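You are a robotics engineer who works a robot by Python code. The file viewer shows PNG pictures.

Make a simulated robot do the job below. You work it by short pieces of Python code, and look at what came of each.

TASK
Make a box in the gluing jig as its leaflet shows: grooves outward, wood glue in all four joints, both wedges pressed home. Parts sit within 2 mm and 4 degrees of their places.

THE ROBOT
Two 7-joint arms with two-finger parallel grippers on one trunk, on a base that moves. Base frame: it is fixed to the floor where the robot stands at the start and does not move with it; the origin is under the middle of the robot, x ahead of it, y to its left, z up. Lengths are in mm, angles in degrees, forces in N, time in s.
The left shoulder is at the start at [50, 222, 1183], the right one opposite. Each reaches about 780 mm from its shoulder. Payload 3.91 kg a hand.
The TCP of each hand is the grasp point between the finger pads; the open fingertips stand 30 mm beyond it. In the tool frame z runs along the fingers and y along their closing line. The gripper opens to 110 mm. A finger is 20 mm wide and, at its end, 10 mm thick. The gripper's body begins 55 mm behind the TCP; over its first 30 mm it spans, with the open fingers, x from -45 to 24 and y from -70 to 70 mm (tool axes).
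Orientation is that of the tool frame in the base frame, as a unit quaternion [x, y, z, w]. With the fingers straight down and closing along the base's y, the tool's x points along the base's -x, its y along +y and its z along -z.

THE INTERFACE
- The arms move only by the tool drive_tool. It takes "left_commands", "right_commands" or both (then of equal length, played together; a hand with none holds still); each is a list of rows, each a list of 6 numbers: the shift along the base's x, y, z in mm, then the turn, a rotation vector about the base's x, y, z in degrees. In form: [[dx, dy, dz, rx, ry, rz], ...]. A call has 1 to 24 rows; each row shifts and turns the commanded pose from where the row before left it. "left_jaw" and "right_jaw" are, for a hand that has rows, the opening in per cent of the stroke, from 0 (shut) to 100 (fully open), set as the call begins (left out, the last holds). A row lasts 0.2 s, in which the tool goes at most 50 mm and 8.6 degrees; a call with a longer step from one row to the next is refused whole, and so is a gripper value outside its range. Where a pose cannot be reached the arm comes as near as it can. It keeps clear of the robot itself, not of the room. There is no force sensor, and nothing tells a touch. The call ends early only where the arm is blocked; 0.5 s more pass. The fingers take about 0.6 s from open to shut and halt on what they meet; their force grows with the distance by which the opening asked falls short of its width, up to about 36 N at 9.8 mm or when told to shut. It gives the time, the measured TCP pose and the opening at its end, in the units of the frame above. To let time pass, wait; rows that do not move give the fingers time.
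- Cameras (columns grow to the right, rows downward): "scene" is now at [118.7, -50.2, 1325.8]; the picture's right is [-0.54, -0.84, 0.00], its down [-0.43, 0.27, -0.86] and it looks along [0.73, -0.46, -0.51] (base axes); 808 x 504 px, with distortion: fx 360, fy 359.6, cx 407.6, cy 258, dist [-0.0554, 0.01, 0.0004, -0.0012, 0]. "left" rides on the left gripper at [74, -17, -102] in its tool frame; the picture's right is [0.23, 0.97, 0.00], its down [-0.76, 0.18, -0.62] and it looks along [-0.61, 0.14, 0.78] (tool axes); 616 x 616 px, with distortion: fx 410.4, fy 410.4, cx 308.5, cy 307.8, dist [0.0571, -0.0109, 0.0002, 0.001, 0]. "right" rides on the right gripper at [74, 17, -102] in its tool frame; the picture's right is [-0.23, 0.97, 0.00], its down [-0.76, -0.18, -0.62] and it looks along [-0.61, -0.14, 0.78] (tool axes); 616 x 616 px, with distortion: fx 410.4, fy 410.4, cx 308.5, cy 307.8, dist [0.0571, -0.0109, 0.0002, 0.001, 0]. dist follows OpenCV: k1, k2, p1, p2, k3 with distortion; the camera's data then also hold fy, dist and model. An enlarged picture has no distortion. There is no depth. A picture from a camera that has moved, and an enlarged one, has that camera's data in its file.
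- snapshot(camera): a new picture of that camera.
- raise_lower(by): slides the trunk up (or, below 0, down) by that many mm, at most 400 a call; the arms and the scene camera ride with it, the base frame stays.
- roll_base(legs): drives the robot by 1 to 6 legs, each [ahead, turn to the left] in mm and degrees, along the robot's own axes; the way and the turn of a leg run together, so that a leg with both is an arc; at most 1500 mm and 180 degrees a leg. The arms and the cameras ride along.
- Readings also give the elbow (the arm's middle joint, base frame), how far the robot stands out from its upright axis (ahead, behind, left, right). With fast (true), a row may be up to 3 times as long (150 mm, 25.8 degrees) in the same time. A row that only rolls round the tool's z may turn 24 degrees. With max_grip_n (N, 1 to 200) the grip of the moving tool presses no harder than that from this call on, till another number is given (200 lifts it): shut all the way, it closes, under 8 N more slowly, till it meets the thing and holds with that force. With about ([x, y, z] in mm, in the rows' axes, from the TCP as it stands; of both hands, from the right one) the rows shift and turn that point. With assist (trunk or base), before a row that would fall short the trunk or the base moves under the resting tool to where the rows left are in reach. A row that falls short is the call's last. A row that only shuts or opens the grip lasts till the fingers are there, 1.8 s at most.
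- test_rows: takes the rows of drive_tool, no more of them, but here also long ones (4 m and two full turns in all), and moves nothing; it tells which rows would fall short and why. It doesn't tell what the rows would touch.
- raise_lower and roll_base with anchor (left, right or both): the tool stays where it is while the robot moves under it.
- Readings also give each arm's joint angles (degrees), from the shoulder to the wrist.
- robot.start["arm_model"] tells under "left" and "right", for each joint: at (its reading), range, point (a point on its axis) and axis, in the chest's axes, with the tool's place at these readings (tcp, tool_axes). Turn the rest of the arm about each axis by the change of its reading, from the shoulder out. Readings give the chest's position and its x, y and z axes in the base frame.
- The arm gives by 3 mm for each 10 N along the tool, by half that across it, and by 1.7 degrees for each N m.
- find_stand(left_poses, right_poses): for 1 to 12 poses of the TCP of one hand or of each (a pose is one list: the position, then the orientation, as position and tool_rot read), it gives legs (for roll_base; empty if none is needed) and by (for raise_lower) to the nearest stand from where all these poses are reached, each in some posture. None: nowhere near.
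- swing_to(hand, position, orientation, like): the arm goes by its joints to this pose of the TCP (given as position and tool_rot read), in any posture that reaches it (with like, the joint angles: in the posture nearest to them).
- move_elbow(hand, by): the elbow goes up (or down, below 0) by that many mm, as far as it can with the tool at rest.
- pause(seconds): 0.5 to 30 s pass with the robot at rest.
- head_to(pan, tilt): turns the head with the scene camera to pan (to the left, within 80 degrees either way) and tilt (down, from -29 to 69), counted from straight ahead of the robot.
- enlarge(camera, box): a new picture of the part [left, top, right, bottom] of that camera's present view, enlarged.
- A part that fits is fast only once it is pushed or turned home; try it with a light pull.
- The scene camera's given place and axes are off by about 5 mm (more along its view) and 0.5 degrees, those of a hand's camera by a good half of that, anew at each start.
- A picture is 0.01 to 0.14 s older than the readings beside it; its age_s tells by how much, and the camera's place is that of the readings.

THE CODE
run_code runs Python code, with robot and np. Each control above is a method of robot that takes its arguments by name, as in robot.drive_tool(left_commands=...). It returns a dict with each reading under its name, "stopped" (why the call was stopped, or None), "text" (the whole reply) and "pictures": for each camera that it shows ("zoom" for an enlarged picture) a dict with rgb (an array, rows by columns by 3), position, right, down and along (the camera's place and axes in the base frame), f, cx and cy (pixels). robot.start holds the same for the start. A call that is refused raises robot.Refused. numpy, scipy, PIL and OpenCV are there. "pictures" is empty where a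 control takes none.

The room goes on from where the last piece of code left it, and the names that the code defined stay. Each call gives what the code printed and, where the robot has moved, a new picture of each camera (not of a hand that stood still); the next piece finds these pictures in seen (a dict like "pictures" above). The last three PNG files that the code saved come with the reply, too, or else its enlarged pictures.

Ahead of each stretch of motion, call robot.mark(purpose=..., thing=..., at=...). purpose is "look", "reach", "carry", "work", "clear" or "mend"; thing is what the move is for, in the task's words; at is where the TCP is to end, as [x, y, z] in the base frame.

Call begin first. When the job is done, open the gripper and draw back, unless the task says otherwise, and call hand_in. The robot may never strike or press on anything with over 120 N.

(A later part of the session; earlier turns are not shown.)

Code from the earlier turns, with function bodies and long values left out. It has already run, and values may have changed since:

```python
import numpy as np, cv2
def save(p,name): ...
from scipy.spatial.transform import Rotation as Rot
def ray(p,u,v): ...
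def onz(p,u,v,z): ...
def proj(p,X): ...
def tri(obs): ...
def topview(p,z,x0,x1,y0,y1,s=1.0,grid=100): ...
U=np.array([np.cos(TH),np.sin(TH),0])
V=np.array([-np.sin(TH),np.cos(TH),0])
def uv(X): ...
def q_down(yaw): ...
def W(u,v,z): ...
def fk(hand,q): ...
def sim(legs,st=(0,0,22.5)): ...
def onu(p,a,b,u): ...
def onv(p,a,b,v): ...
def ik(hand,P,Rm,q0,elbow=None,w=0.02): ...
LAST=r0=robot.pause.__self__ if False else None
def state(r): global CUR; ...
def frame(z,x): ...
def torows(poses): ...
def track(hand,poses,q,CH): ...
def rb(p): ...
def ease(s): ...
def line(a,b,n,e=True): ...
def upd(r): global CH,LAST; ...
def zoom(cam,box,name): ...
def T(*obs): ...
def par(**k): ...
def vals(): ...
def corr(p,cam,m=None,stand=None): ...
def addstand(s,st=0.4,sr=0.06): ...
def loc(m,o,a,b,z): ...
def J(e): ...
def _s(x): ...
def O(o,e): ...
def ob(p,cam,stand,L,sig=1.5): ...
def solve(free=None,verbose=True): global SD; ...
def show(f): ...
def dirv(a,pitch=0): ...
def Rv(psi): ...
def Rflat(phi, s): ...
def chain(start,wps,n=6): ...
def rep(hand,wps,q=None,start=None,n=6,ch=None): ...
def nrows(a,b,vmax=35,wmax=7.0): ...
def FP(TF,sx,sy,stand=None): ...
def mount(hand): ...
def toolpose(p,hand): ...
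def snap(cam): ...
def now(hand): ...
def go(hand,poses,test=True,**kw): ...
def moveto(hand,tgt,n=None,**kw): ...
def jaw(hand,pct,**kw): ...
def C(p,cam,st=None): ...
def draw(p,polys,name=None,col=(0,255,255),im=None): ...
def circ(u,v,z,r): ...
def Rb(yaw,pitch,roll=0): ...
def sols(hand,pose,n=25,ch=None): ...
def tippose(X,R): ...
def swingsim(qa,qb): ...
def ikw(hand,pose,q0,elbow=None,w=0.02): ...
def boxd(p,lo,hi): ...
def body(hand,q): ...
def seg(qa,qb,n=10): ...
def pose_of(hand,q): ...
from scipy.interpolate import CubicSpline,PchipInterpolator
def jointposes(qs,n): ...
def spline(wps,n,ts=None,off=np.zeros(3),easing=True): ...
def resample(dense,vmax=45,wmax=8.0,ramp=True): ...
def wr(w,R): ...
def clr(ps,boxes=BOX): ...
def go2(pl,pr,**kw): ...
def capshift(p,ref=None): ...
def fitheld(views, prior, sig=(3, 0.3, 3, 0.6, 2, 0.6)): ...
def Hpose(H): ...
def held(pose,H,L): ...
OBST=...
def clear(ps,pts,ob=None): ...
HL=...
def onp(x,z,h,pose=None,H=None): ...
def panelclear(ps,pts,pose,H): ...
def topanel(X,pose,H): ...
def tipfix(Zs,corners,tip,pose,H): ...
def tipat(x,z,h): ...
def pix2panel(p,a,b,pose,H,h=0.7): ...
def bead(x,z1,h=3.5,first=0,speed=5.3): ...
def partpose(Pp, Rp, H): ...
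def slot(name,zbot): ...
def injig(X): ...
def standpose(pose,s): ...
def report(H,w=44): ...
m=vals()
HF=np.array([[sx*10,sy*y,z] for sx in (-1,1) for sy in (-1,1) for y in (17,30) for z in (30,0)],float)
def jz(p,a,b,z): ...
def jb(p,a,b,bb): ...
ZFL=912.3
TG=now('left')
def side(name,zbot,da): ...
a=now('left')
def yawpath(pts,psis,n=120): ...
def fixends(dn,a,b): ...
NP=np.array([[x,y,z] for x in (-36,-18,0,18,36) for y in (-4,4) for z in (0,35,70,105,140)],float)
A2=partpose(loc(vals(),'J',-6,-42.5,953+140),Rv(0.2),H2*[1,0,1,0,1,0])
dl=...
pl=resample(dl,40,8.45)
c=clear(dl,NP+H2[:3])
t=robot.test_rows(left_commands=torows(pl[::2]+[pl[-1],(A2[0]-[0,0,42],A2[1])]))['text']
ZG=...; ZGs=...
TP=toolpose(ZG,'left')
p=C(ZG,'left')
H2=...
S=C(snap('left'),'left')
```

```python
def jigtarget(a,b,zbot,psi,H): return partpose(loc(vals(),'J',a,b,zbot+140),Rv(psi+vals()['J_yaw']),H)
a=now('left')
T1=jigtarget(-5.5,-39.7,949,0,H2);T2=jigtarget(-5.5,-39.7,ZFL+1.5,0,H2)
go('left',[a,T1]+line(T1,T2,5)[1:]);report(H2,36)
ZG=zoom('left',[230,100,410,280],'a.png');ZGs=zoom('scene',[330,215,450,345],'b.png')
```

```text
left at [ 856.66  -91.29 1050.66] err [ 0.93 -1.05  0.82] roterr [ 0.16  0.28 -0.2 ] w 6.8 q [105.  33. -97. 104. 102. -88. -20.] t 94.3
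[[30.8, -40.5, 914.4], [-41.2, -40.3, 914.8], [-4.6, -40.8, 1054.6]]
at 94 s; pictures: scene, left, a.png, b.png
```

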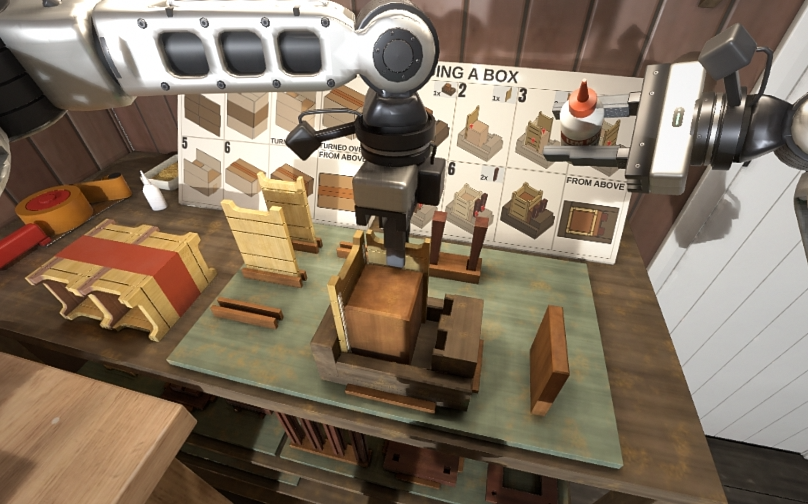

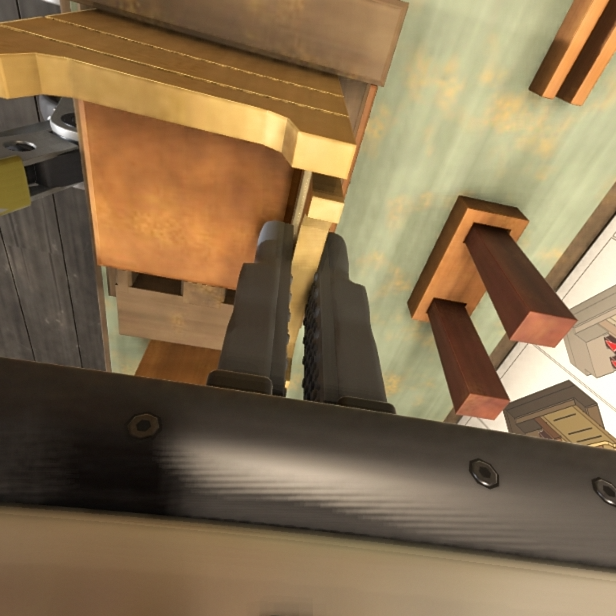

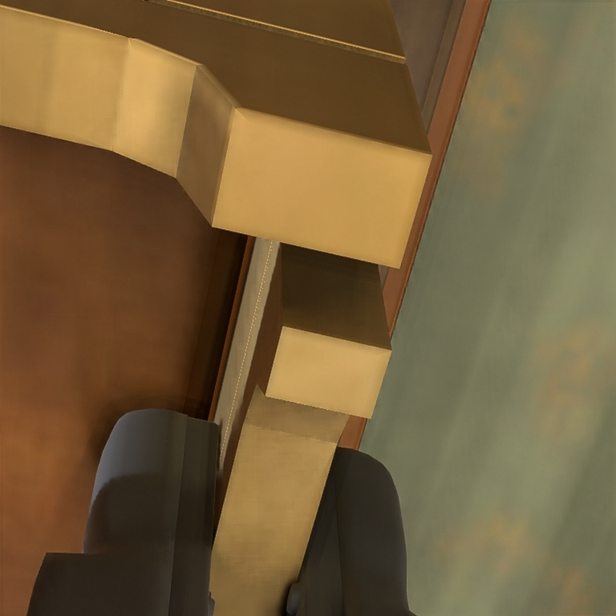

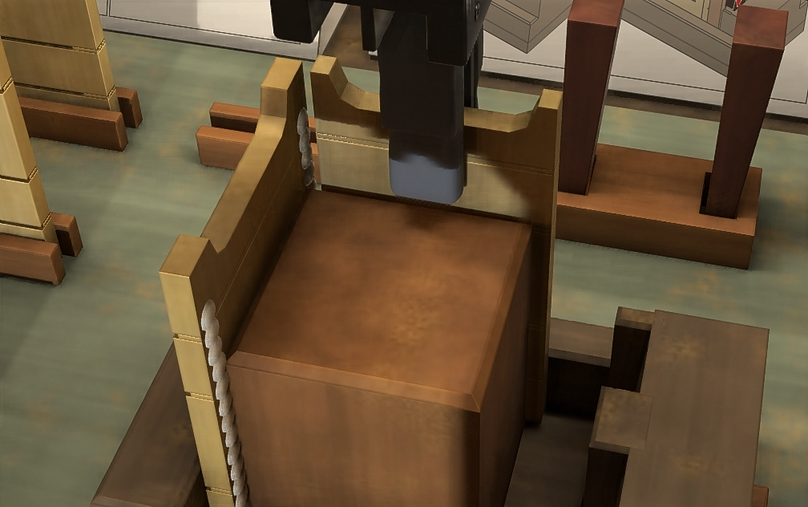

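```python
p=C(ZG,'left');print(jz(p,401,268,ZFL+140),jz(p,391,349,1054.6),jz(p,283,325,1054.6))
a=now('left')
robot.mark(purpose='work',thing='narrow panel for the far side',at=list((a[0]+5.6*U).round()))
go('left',line(a,(a[0]+5.7*U+0.6*V-[0,0,1.5],a[1]),3));report(H2,36)
ZG=zoom('left',[230,100,410,280],'a.png');ZGs=zoom('scene',[330,215,450,345],'b.png')
```

```text
[  36.58  -44.2  1052.3 ] [  31.58  -44.74 1054.6 ] [  31.62  -36.86 1054.6 ]
left at [ 860.22  -90.5  1049.06] err [-2.14  0.18 -0.1 ] roterr [0.07 0.09 0.01] w 6.8 q [104.  34. -97. 104. 102. -88. -21.] t 95.4
[[34.1, -39.6, 912.8], [-37.9, -39.3, 913.3], [-1.0, -40.0, 1053.0]]
at 95 s; pictures: scene, left, a.png, b.png
```

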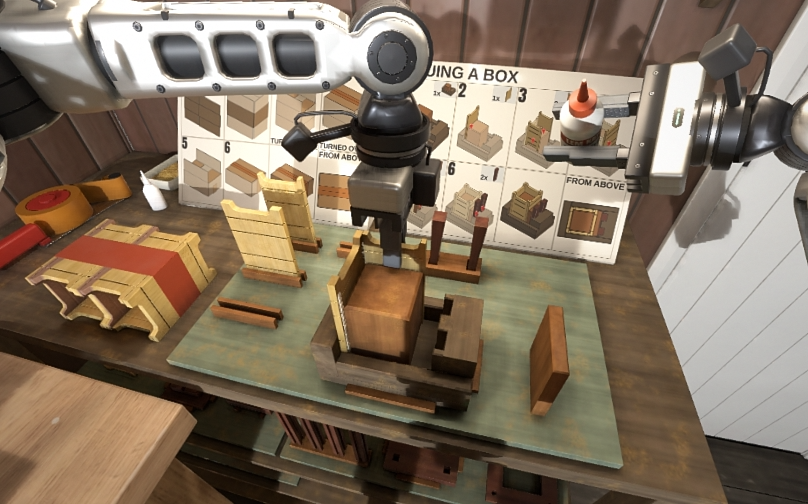

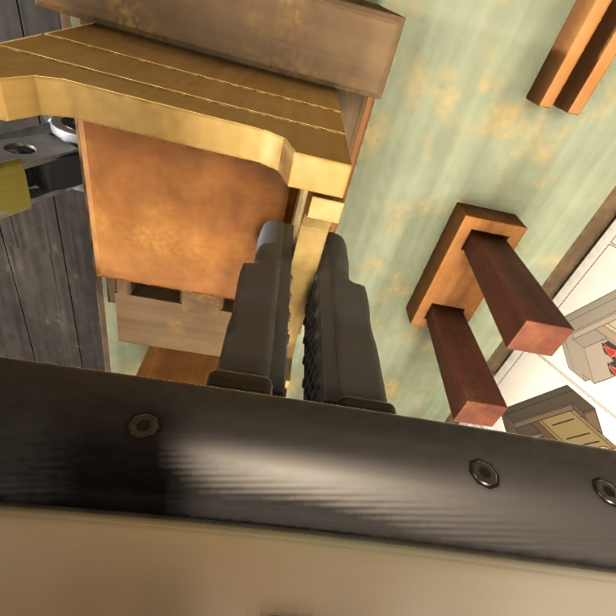

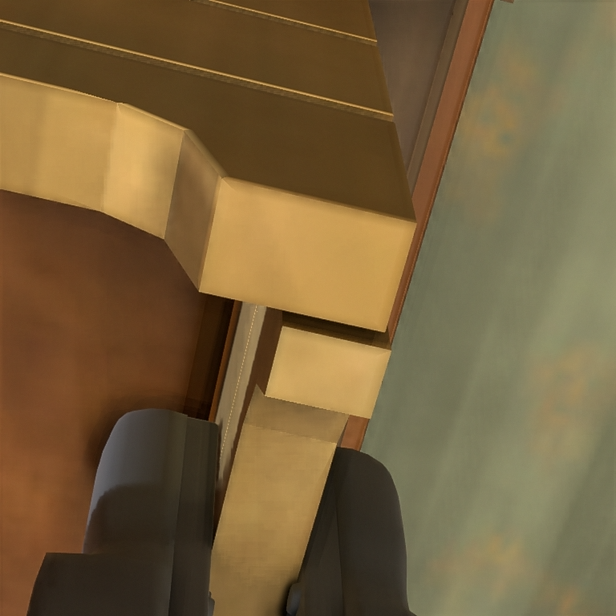

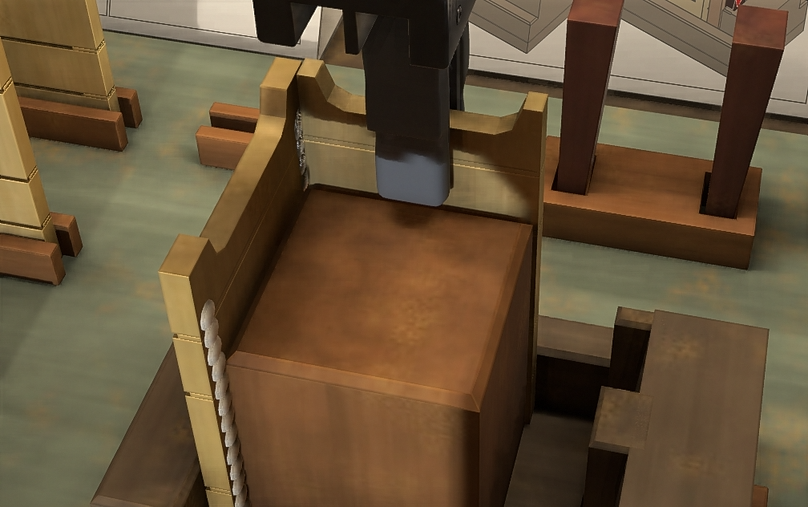

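```python
a=now('left')
go('left',line(a,(a[0]+1.6*U-[0,0,0.4],a[1]),1));report(H2,36)
ZG=zoom('left',[270,140,370,240],'a.png')
m=vals()
robot.mark(purpose='clear',thing='narrow panel for the far side',at=list((a[0]+[0,0,55]).round()))
jaw('left',32)
ZG2=zoom('left',[270,140,370,240],'b.png')
a=now('left');tgt=(W(m['P3_u'],m['P3_v']-0.5,1080),Rv(0.3))
dl=fixends(yawpath([a[0],a[0]+[0,0,48],W(930,-130,1112),tgt[0]],[0.3,0.3,0.3,0.3]),a,tgt);pl=resample(dl,42)
OBST['far']=([824,-95,890],[897,-86,1053]);print(len(pl),clear(dl,HF),clear(dl,HL))
robot.mark(purpose='reach',thing='narrow panel for the near side',at=list(W(m['P3_u'],m['P3_v'],1030).round()))
go('left',pl)
ZK3=zoom('left',[205,85,405,345],'c.png')
```

```text
left at [ 860.    -90.32 1048.2 ] err [-1.82  0.18 -0.46] roterr [-0.07  0.17  0.03] w 6.8 q [104.  34. -97. 104. 102. -88. -21.] t 95.9
[[33.5, -39.5, 911.8], [-38.5, -39.3, 912.5], [-1.2, -39.8, 1052.2]]
left width 34.7 None t 96.6
10 {'core': 8, 'jig': 77, 'P2': 39, 'P34': 19, 'wedges': 88, 'plate': 177, 'shelf': 305, 'lamp': 278, 'boxes': 92, 'bench': 278, 'back': 23, 'fence': 57, 'block': 72, 'far': 11} {'core': 9, 'jig': 77, 'P2': 57, 'P34': 15, 'wedges': 114, 'plate': 182, 'shelf': 75, 'lamp': 48, 'boxes': 99, 'bench': 299, 'back': 28, 'fence': 63, 'block': 79, 'far': 0}
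left at [1071.15 -216.41 1077.88] err [ 0.16 -1.14 -2.12] roterr [-0.06 -0.03 -0.12] w 34.7 q [103.  44. -96.  67.  97. -96. -66.] t 99.0
at 99 s; pictures: scene, left, a.png, b.png, c.png
```

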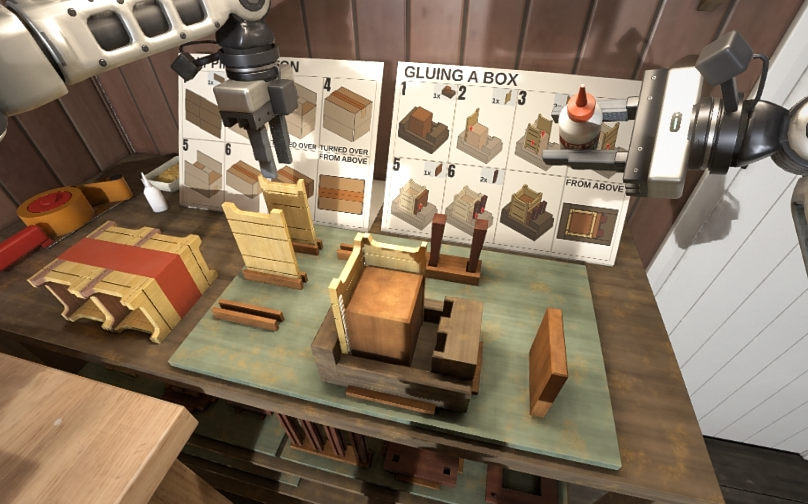

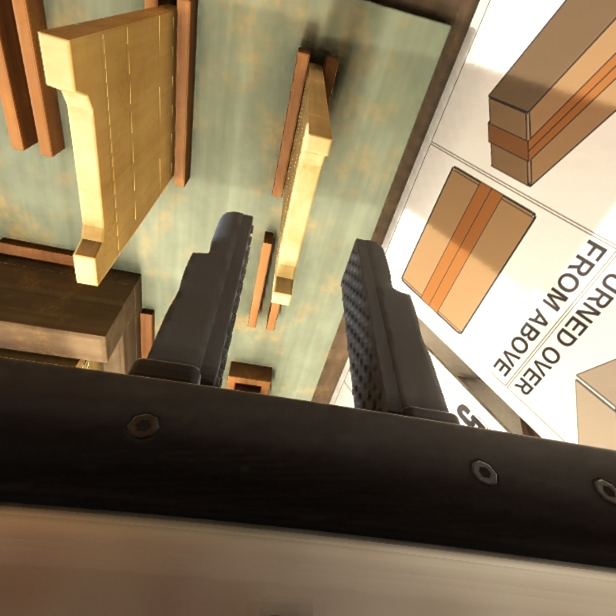

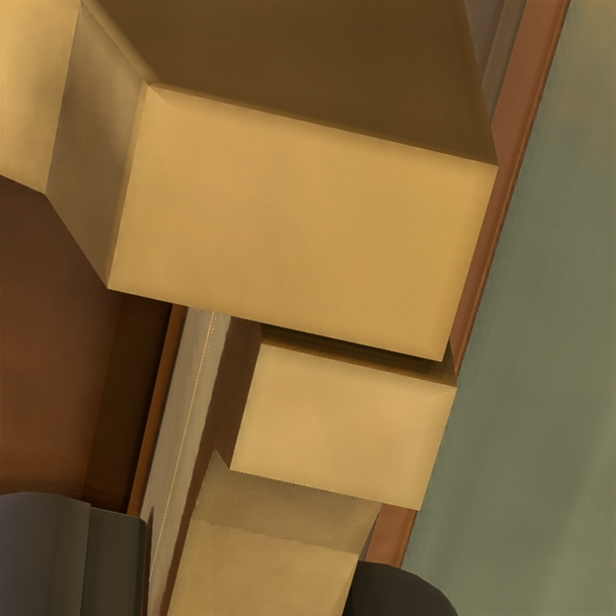

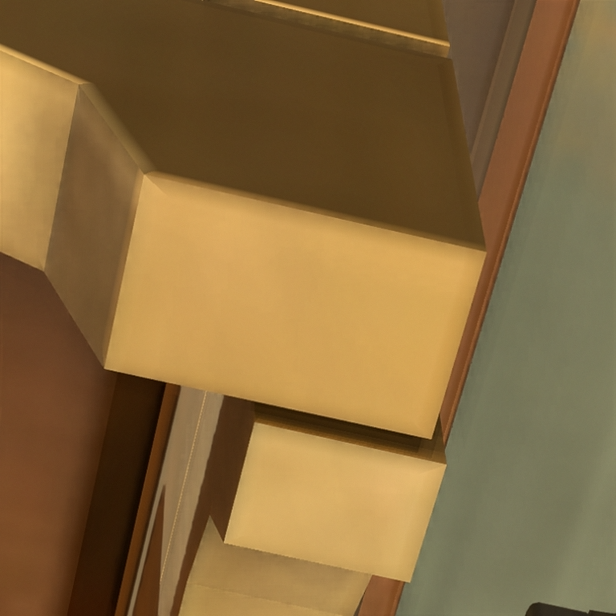

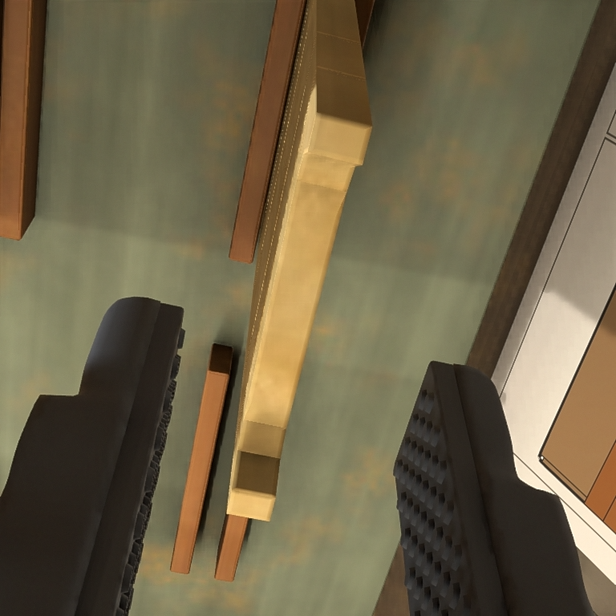

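```python
p=C(ZK3,'left');Q=np.array([uv(onz(p,*q,m['zt'])) for q in [(318,113),(373,127),(227,514),(269,521)]]);print(Q,Q.mean(0))
Za=zoom('scene',[325,222,445,312],'a.png')
print(LAST['chest position'],uv(snap('scene')['position']))
```

```text
[[1107.32 -211.22 1034.1 ]
 [1107.28 -219.1  1034.1 ]
 [1035.4  -211.4  1034.1 ]
 [1035.57 -219.18 1034.1 ]] [1071.39 -215.22 1034.1 ]
[822.3, 14.9, 1187.4] [ 773.55  205.47 1311.4 ]
at 99 s; pictures: a.png
```

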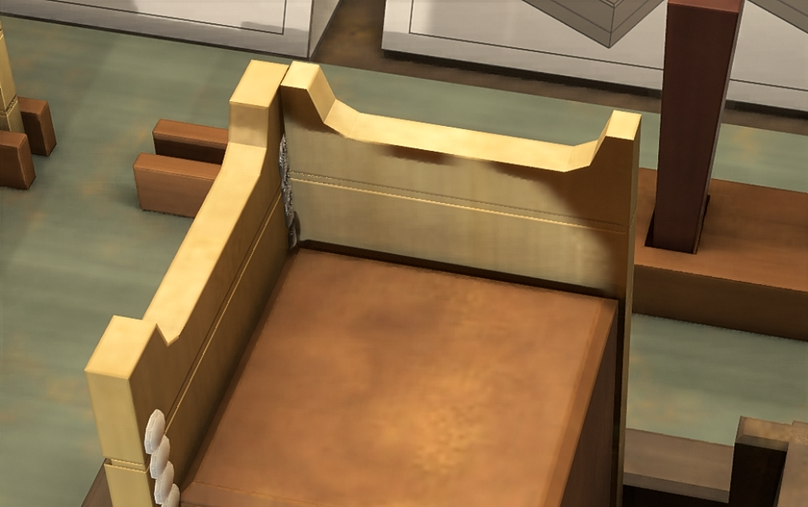

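```python
moveto('left',(W(1071.3,-215.2,1030),Rv(0.2)),4)
jaw('left',0)
TG=now('left');print(uv(TG[0]))
ZG=zoom('left',[270,40,390,260],'a.png')
```

```text
left at [1070.07 -216.17 1030.71] err [-1.23 -0.97  0.71] roterr [-0.02 -0.07 -0.01] w 34.7 q [ 98.  45. -96.  70.  95. -91. -65.] t 100.1
left width 7.0 None t 100.9
[1070.08 -216.16 1030.8 ]
at 101 s; pictures: scene, left, a.png
```

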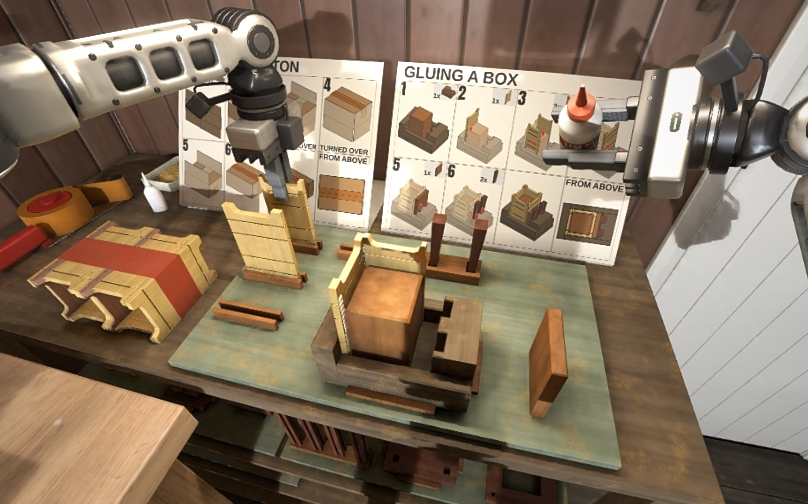

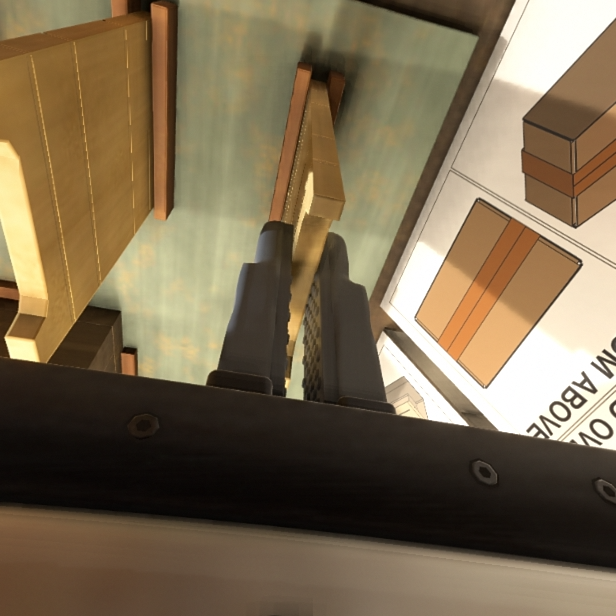

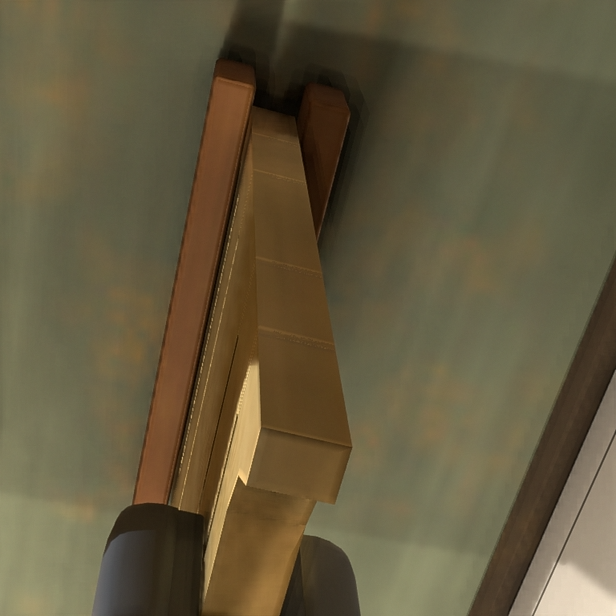

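```python
H3=fitheld([(C(ZG,'left'),toolpose(ZG,'left'),[((36,-4,0),261,425),((36,4,0),353,446),((36,-4,140),253,105),((36,4,140),295,116)],1.5)],np.array([0.6,0,TG[0][2]-1034.1,0,0,0]),sig=(3,0.3,1,0.6,2,0.6))
H3=H3*[1,0,1,0,1,0]
a=now('left');A3=jigtarget(-6,42.5,953,0,H3)
dl=fixends(yawpath([a[0],a[0]+[0,0,28],W(1010,-205,1108),W(965,-150,1123),W(962,-30,1125),W(925,14,1125),W(856,10,1117),A3[0]],[0.2]*8),a,A3)
pl=resample(dl,38);OBST.pop('P34')
c=clear(dl,NP+H3[:3]);print(len(pl),c,clear(dl,HL))
t=robot.test_rows(left_commands=torows(pl+[(A3[0]-[0,0,42],A3[1])]))['text'];print(t)
print([clear([x],NP+H3[:3],dict(b=OBST['back'],f=OBST['fence'])) for x in pl[-7:]])
```

```text
held [ 0.22 -0.06 -3.32  0.03 -0.06 -0.11] sd [0.35 0.23 0.87 0.09 0.11 0.38] res [ 0.3  0.2 -0.2 -0.2 -0.6 -0.1  0.6  0.2]
15 {'core': 2, 'jig': 10, 'P2': 25, 'wedges': 104, 'plate': 139, 'shelf': 289, 'lamp': 263, 'boxes': 44, 'bench': 153, 'back': 2, 'fence': 11, 'block': 18, 'far': 30} {'core': 48, 'jig': 117, 'P2': 51, 'wedges': 167, 'plate': 190, 'shelf': 63, 'lamp': 37, 'boxes': 81, 'bench': 249, 'back': 42, 'fence': 100, 'block': 103, 'far': 77}
every row is in reach
[{'b': 26, 'f': 15}, {'b': 21, 'f': 15}, {'b': 2, 'f': 15}, {'b': 19, 'f': 15}, {'b': 16, 'f': 12}, {'b': 8, 'f': 15}, {'b': 6, 'f': 13}]
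at 101 s; pictures: scene
```

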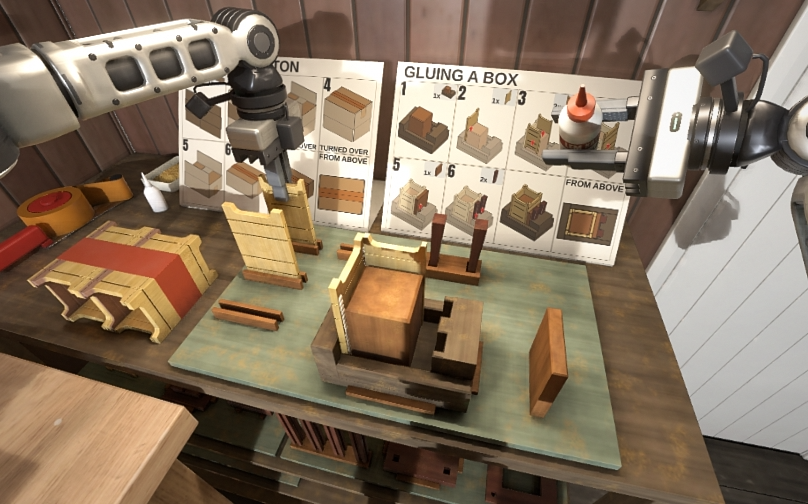

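```python
dl=fixends(yawpath([a[0],a[0]+[0,0,28],W(1010,-205,1108),W(967,-150,1123),W(967,-10,1127),W(925,28,1127),W(862,20,1122),W(853,3,1106),A3[0]],[0.2]*9),a,A3)
pl=resample(dl,32)
c=clear(dl,NP+H3[:3]);print(len(pl),c)
print([tuple(clear([x],NP+H3[:3],dict(b=OBST['back'],f=OBST['fence'])).values()) for x in dl[70::4]])
if c['back']>=5 and c['fence']>=9:
    robot.mark(purpose='carry',thing='narrow panel for the near side',at=list(jigtarget(0,39.9,ZFL,0,H3)[0].round()))
    go('left',pl)
    ZG=zoom('left',[260,50,440,260],'a.png');ZGs=zoom('scene',[315,240,465,390],'b.png')
```

```text
18 {'core': 2, 'jig': 10, 'P2': 24, 'wedges': 106, 'plate': 139, 'shelf': 288, 'lamp': 262, 'boxes': 44, 'bench': 142, 'back': 6, 'fence': 13, 'block': 18, 'far': 31}
[(31, 18), (31, 18), (28, 17), (20, 17), (18, 17), (26, 19), (30, 21), (31, 21), (29, 19), (25, 15), (20, 14), (10, 14), (7, 14)]
left at [ 855.61   -6.12 1090.04] err [1.29 1.83 0.36] roterr [-0.07  0.   -0.04] w 7.0 q [112.  37. -93. 121. 110. -90.  -6.] t 104.8
at 105 s; pictures: scene, left, a.png, b.png
```

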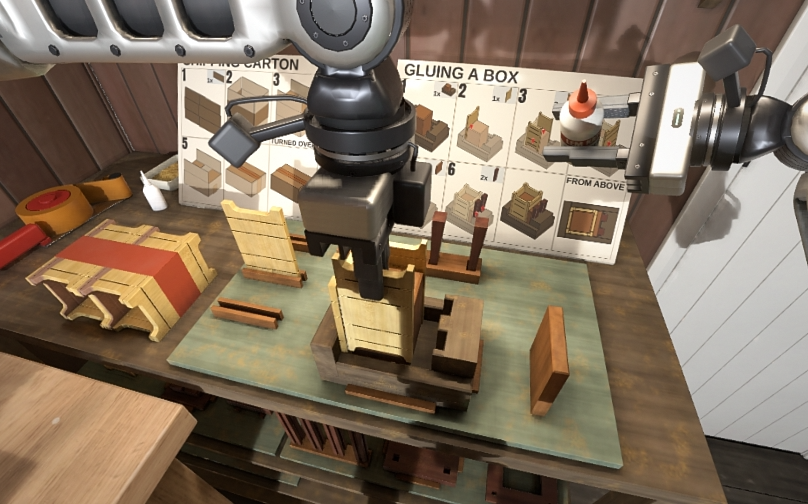

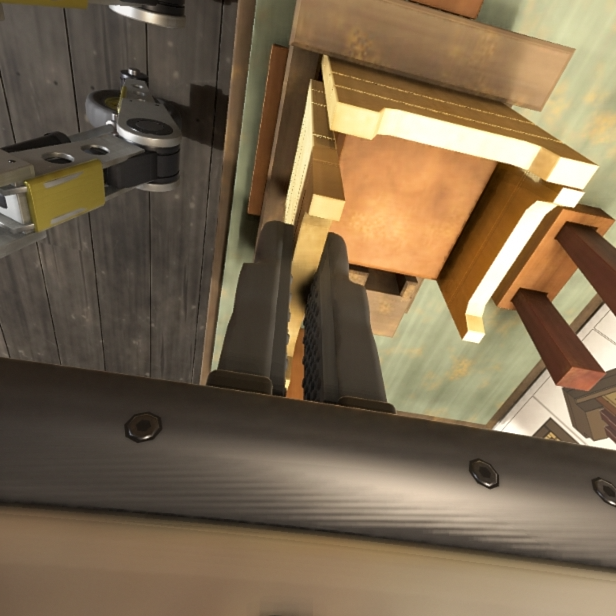

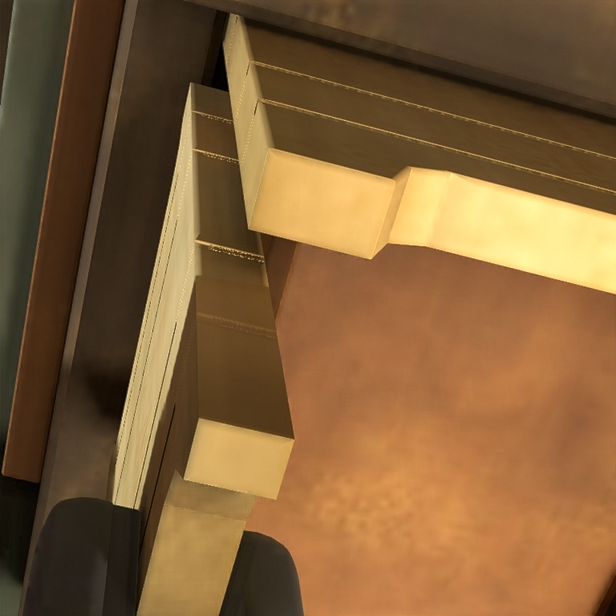

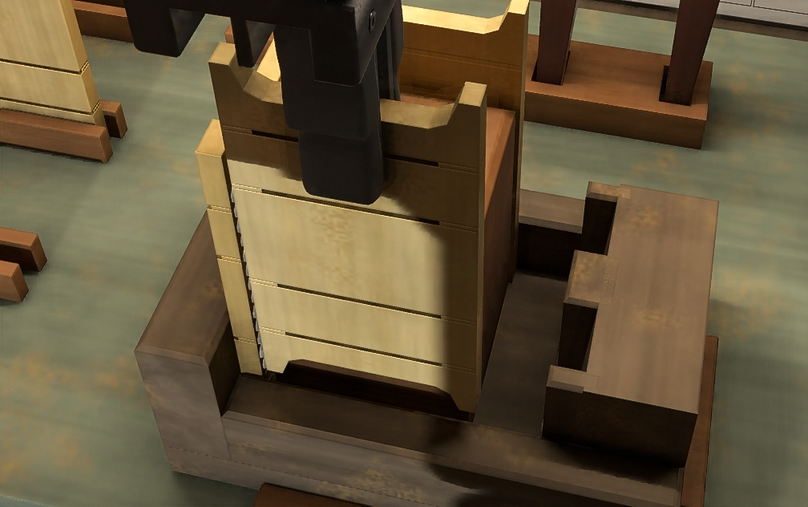

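```python
TP=toolpose(ZG,'left');p=C(ZG,'left')
H3=fitheld([(p,TP,[((36,-4,0),199,417),((36,4,0),295,439),((36,-4,140),190,82)],1.5),
 (C(ZGs,'scene'),TP,[((36,-4,0),208,62),((-36,-4,0),481,107),((-36,-4,140),475,413)],4)],H3,sig=(0.5,0.3,0.7,0.5,0.3,0.4))
report(H3,36)
print('back corners',jz(p,248,231,ZFL+140),jz(p,270,148,ZFL+140),'rail corner',jz(p,224,10,m['zr']))
S=C(snap('left'),'left');print('fence',jz(S,576,47,m['zf']),jz(S,543,111,m['zf']),'core',jz(S,437,280,m['zc']),'far panel',jz(S,462,338,ZFL+140),jz(S,478,343,ZFL+140))
```

```text
held [ 0.02 -0.12 -3.14  0.04 -0.07 -0.03] sd [0.19 0.19 0.46 0.11 0.1  0.29] res [ 0.3  0.2 -0.2 -0.2 -0.  -0.  -0.1 -0.2 -0.3 -0.3  0.1 -0.4]
[[31.1, 44.4, 953.2], [-40.9, 44.4, 953.2], [-4.9, 44.4, 1093.2]]
back corners [  35.39   43.72 1052.3 ] [  43.63   43.63 1052.3 ] rail corner [ 41.04  44.56 939.99]
fence [ 70.76 -62.24 970.04] [ 44.91 -63.54 970.04] core [ -35.24  -35.69 1008.83] far panel [ -36.42  -36.56 1052.3 ] [ -37.6   -44.82 1052.3 ]
at 105 s; pictures: none, as the robot has not moved
```

```python
a=now('left')
T1=jigtarget(-5,39.4,951,0,H3);T2=jigtarget(-5,39.5,ZFL+2,0,H3)
go('left',[a,T1,(T1[0]-[0,0,3],T1[1])]+line((T1[0]-[0,0,3],T1[1]),T2,5)[1:]);report(H3,36)
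ZG=zoom('left',[260,110,380,230],'a.png');ZGs=zoom('scene',[315,250,465,400],'b.png')
```

```text
left at [ 854.65  -10.5  1051.58] err [-0.88  0.57  0.41] roterr [ 0.22  0.09 -0.05] w 7.0 q [108.  37. -98. 122. 105. -86.  -6.] t 106.5
[[29.9, 40.6, 914.7], [-42.1, 40.6, 914.8], [-5.9, 40.1, 1054.7]]
at 107 s; pictures: scene, left, a.png, b.png
```

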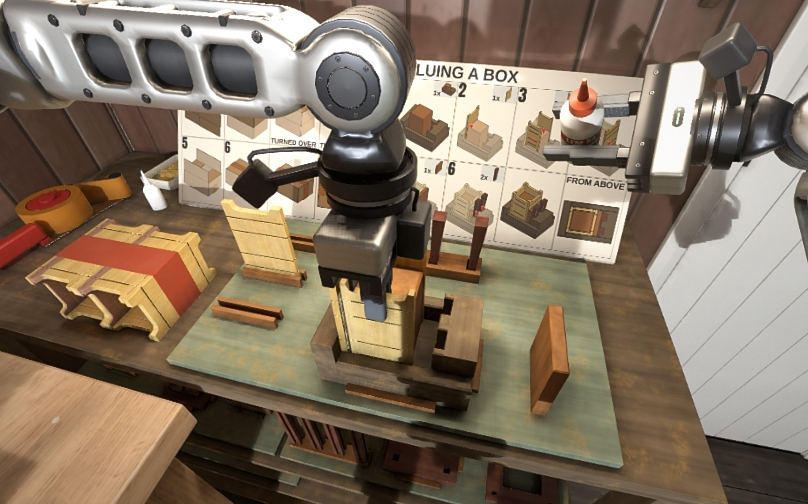

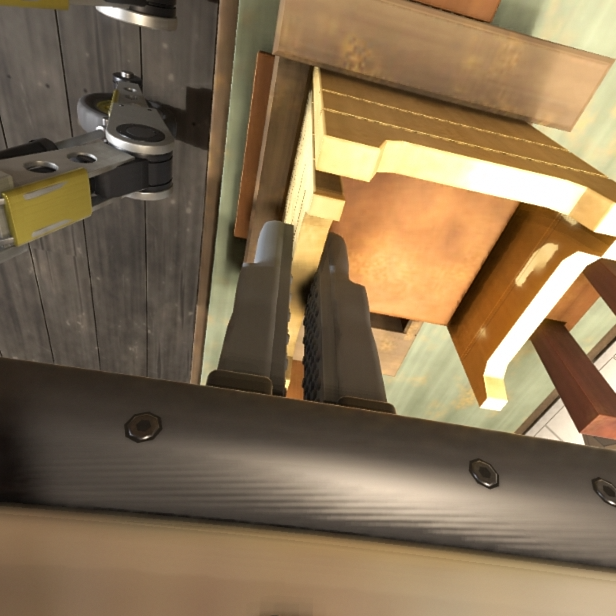

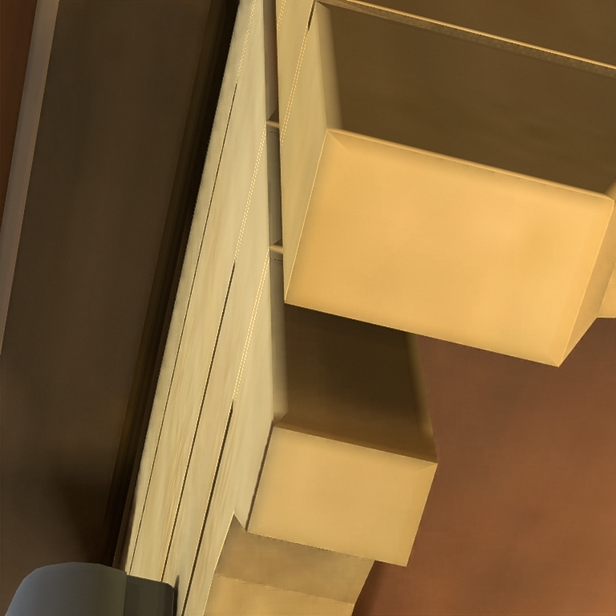

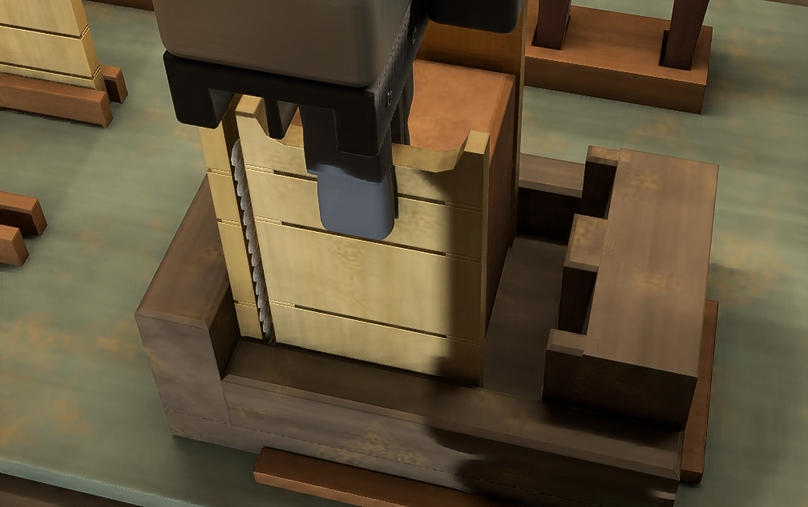

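```python
p=C(ZG,'left');print(jz(p,284,302,ZFL+140),jz(p,276,426,1054.7))
a=now('left')
robot.mark(purpose='work',thing='narrow panel for the near side',at=list((a[0]+6*U).round()))
go('left',line(a,(a[0]+6.8*U-0.3*V-[0,0,1.2],a[1]),3));report(H3,36)
ZG=zoom('left',[260,110,380,230],'a.png');ZGs=zoom('scene',[315,250,465,400],'b.png')
```

```text
[  35.1    44.77 1052.3 ] [  30.14   43.97 1054.7 ]
left at [ 859.95  -12.06 1049.3 ] err [-1.5  -1.26 -1.07] roterr [ 0.07  0.34 -0.07] w 7.0 q [108.  38. -98. 122. 104. -86.  -8.] t 107.4
[[34.4, 39.1, 912.2], [-37.6, 39.3, 912.7], [-0.6, 38.5, 1052.4]]
at 107 s; pictures: scene, left, a.png, b.png
```

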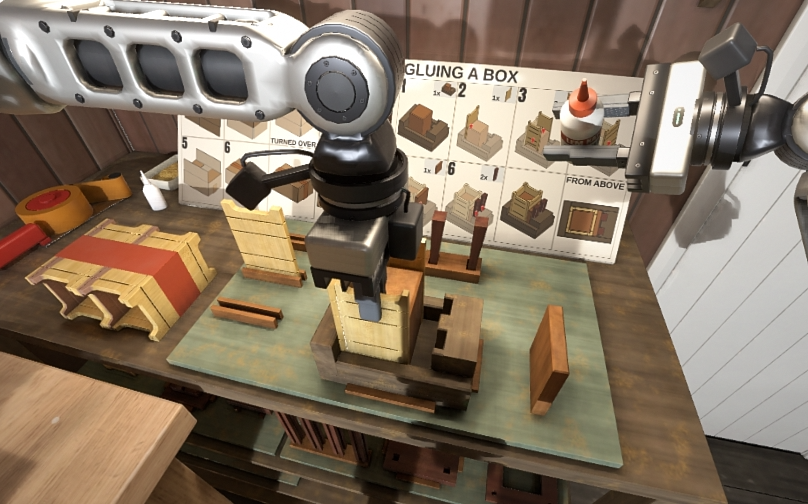

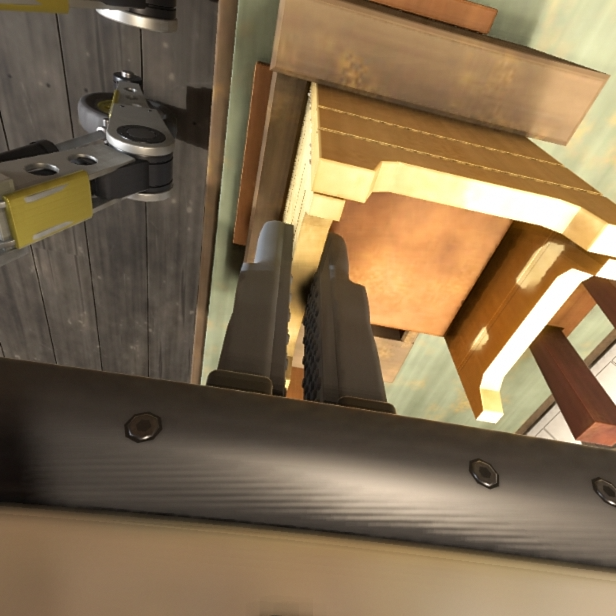

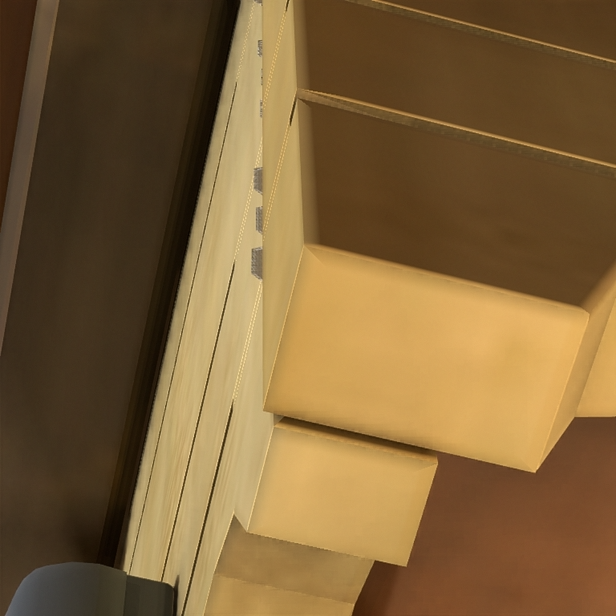

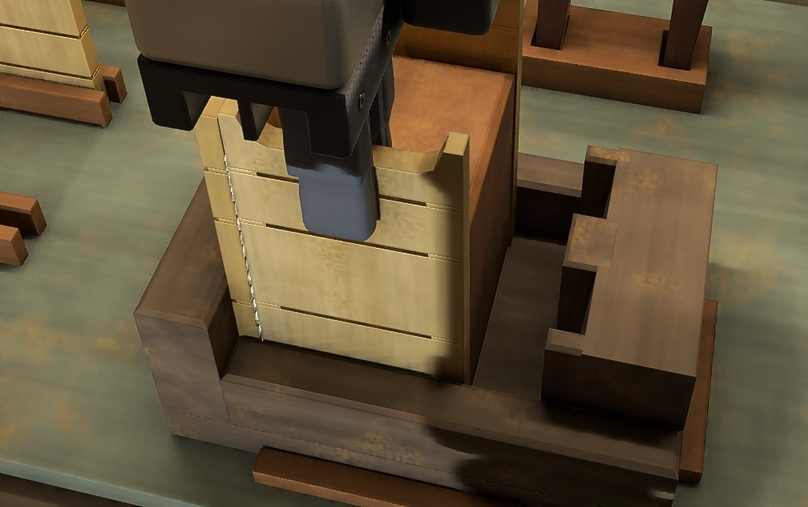

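```python
a=now('left')
robot.mark(purpose='clear',thing='narrow panel for the near side',at=list((a[0]+[0,0,55]).round()))
jaw('left',32)
a=now('left');tgt=(W(m['P2_u'],m['P2_v'],1080),Rv(0.4))
dl=fixends(yawpath([a[0],a[0]+[0,0,48],W(930,-45,1112),tgt[0]],[0.3,0.3,0.3,0.4]),a,tgt);pl=resample(dl,42)
OBST['near']=([824,-15,890],[897,-6,1053]);print(len(pl),clear(dl,HF))
robot.mark(purpose='reach',thing='wide panel for the front',at=list(W(m['P2_u'],m['P2_v'],1030).round()))
go('left',pl)
ZK3=zoom('left',[205,85,405,345],'a.png');Za=zoom('scene',[305,225,495,385],'b.png')
```

```text
left width 34.9 None t 108.1
10 {'core': 8, 'jig': 77, 'P2': 19, 'wedges': 163, 'plate': 177, 'shelf': 306, 'lamp': 282, 'boxes': 91, 'bench': 224, 'back': 24, 'fence': 57, 'block': 71, 'far': 35, 'near': 10}
left at [1071.74 -134.68 1081.07] err [0.95 0.11 1.07] roterr [ 0.04  0.14 -0.37] w 34.9 q [108.  58. -99.  92. 100. -96. -55.] t 110.3
at 110 s; pictures: scene, left, a.png, b.png
```

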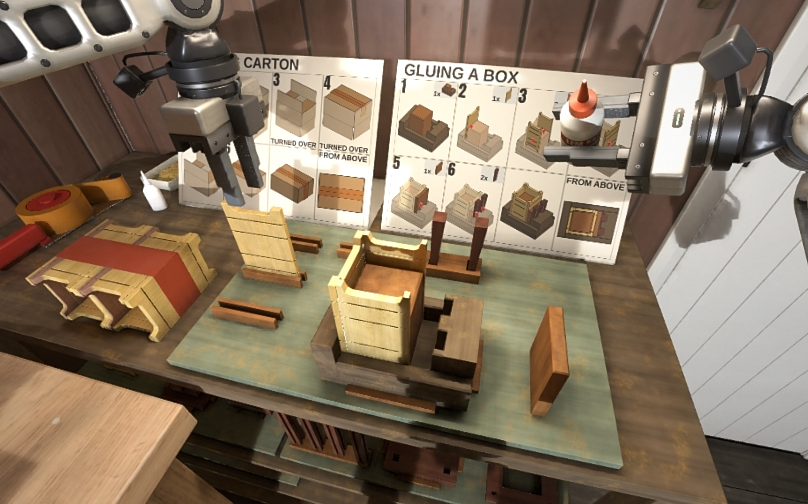

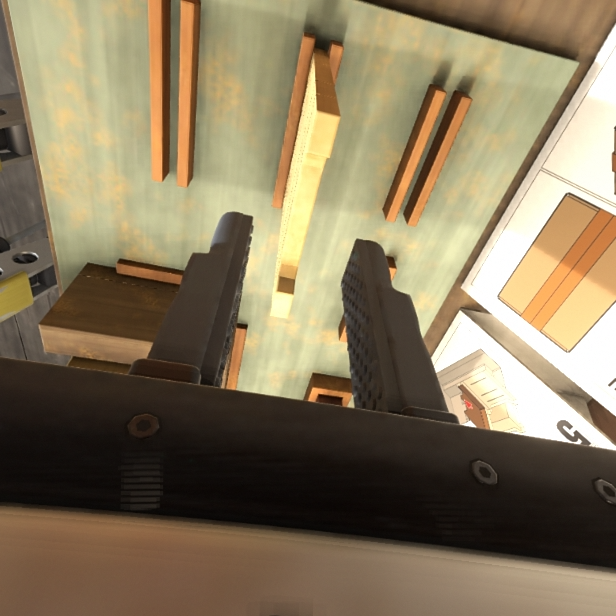

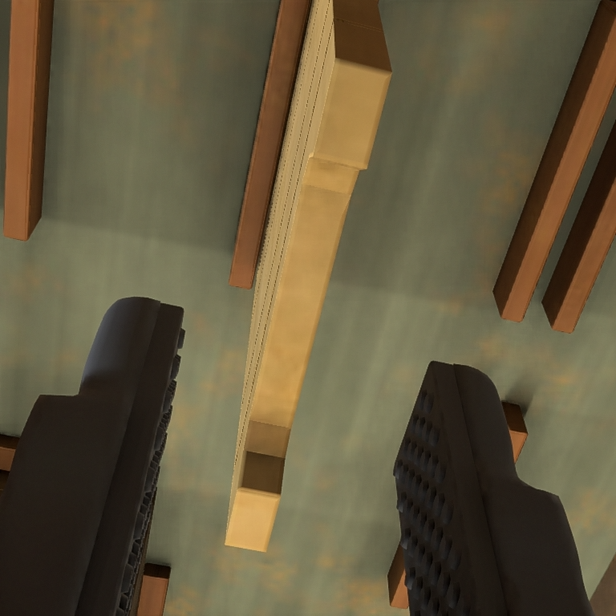

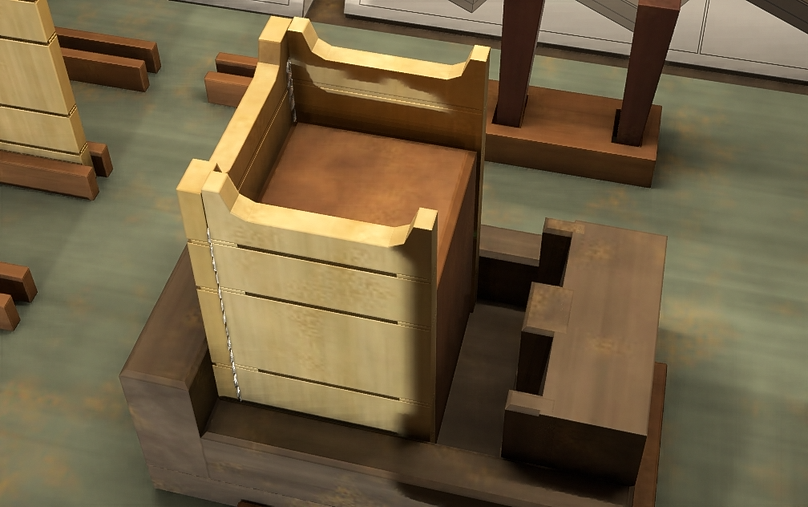

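```python
p=C(ZK3,'left');Q=np.array([uv(onz(p,*q,m['zt'])) for q in [(334,57),(392,71),(225,545),(266,552)]]);print(Q,Q.mean(0))
c=Q.mean(0)
moveto('left',(W(c[0],c[1],1029),Rv(0.4)),4)
jaw('left',0)
TG=now('left');print(uv(TG[0]))
H4=np.array([0,0,TG[0][2]-1034.1,0,0,0])
OBST.pop('P2');OBST['box']=([824,-95,890],[905,-6,1053])
for k in ('back','far','near','core'): OBST.pop(k)
WP=np.array([[x,y,z] for x in (-44,-22,0,22,44) for y in (-4,4) for z in (0,35,70,105,140)],float)
GL2=(W(895,-115,1145),Rflat(-135,1))
a=now('left');L5=line(a,GL2,10,False)
dn=spline([a,(a[0]+[0,0,30],a[1]),(W(1025,-135,1120),L5[3][1]),(W(950,-122,1150),L5[7][1]),GL2],100)
dn=[(P,a[1] if P[2]<a[0][2]+28 else R) for P,R in dn]
pl=resample(dn,45,8.2);print(len(pl),clear(dn,WP+H4[:3]),clear(dn,HL))
def Rpy(psi,pitch): return Rv(psi)*Rot.from_euler('x',pitch,degrees=True)
print(np.degrees((Rpy(-45,90).inv()*GL2[1]).magnitude()),np.degrees((Rpy(-45,-90).inv()*GL2[1]).magnitude()))
```

```text
[[1114.56 -130.16 1034.1 ]
 [1114.65 -138.35 1034.1 ]
 [1025.76 -130.67 1034.1 ]
 [1025.84 -138.65 1034.1 ]] [1070.2  -134.45 1034.1 ]
left at [1068.96 -132.68 1026.56] err [-1.25  1.77 -2.44] roterr [ 0.12 -0.01  0.1 ] w 34.9 q [ 102.   59. -100.   95.   96.  -90.  -54.] t 111.4
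left width 7.3 None t 112.0
[1068.87 -132.55 1026.67]
15 {'jig': 80, 'wedges': 82, 'plate': 197, 'shelf': 254, 'lamp': 230, 'boxes': 37, 'bench': 198, 'fence': 70, 'block': 159, 'box': 76} {'jig': 132, 'wedges': 165, 'plate': 240, 'shelf': 92, 'lamp': 76, 'boxes': 81, 'bench': 210, 'fence': 102, 'block': 145, 'box': 22}
180.0 1.3863716440904666e-14
at 112 s; pictures: scene, left
```

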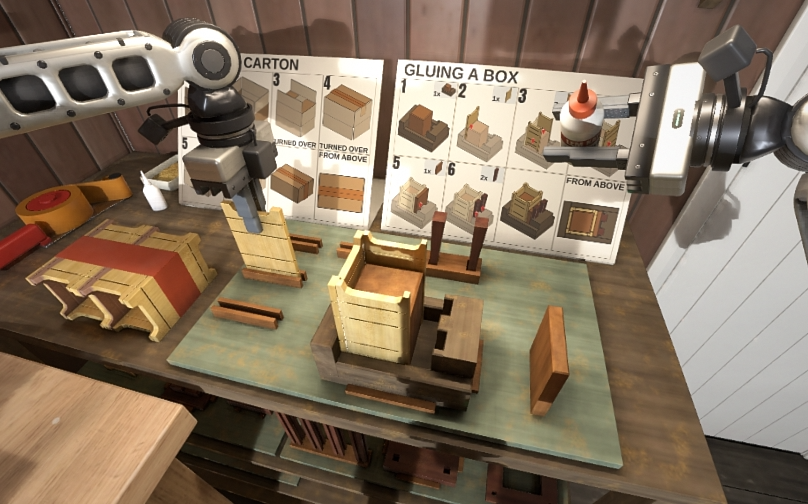

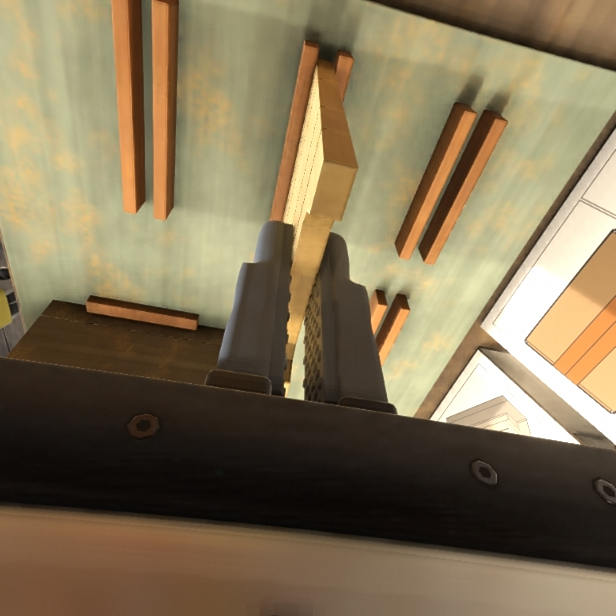

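```python
def pypath(pts,psis,pits,n=120):
    d=[max(np.linalg.norm(q-p)/45,np.hypot(s2-s1,t2-t1)/8.3,1e-3) for p,q,s1,s2,t1,t2 in zip(pts[:-1],pts[1:],psis[:-1],psis[1:],pits[:-1],pits[1:])]
    ts=np.concatenate([[0],np.cumsum(d)]);ts/=ts[-1];cp=PchipInterpolator(ts,np.array(pts));cs=PchipInterpolator(ts,np.stack([psis,pits],1))
    return [(cp(s),Rpy(*cs(s))) for s in np.linspace(0,1,n+1)]
a=now('left')
dn=fixends(pypath([a[0],a[0]+[0,0,26],W(1025,-135,1115),W(950,-122,1150),GL2[0]],[0.4,0.4,-15,-33,-45],[0,0,-25,-62,-90]),a,GL2)
pl=resample(dn,45,8.2);print(len(pl),clear(dn,WP+H4[:3]),clear(dn,HL))
A4=jigtarget(-48,0,980,90,H4)
db=pypath([GL2[0],W(850,-95,1165),W(800,-70,1150),A4[0]],[-45,0,55,90.2],[-90,-60,-22,0])
print(len(resample(db)),clear(db,WP+H4[:3]),clear(db,HL),[clear([x],WP+H4[:3])['box'] for x in db[::10]])
print(robot.test_rows(left_commands=torows(pl))['text'])
print(robot.test_rows(left_commands=torows(dn[::12]+db[10::10]+[(A4[0]-[0,0,68],A4[1])]))['text'])
```

```text
16 {'jig': 83, 'wedges': 78, 'plate': 197, 'shelf': 260, 'lamp': 233, 'boxes': 37, 'bench': 198, 'fence': 74, 'block': 157, 'box': 70} {'jig': 132, 'wedges': 165, 'plate': 240, 'shelf': 97, 'lamp': 80, 'boxes': 81, 'bench': 210, 'fence': 102, 'block': 145, 'box': 22}
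23 {'jig': 37, 'wedges': 62, 'plate': 130, 'shelf': 245, 'lamp': 222, 'boxes': 260, 'bench': 284, 'fence': 65, 'block': 12, 'box': 0} {'jig': 132, 'wedges': 165, 'plate': 163, 'shelf': 79, 'lamp': 82, 'boxes': 164, 'bench': 210, 'fence': 102, 'block': 110, 'box': 22} [88, 93, 97, 99, 93, 77, 50, 24, 0, 0, 0, 0, 7]
every row is in reach
every row is in reach
at 112 s; pictures: scene
```

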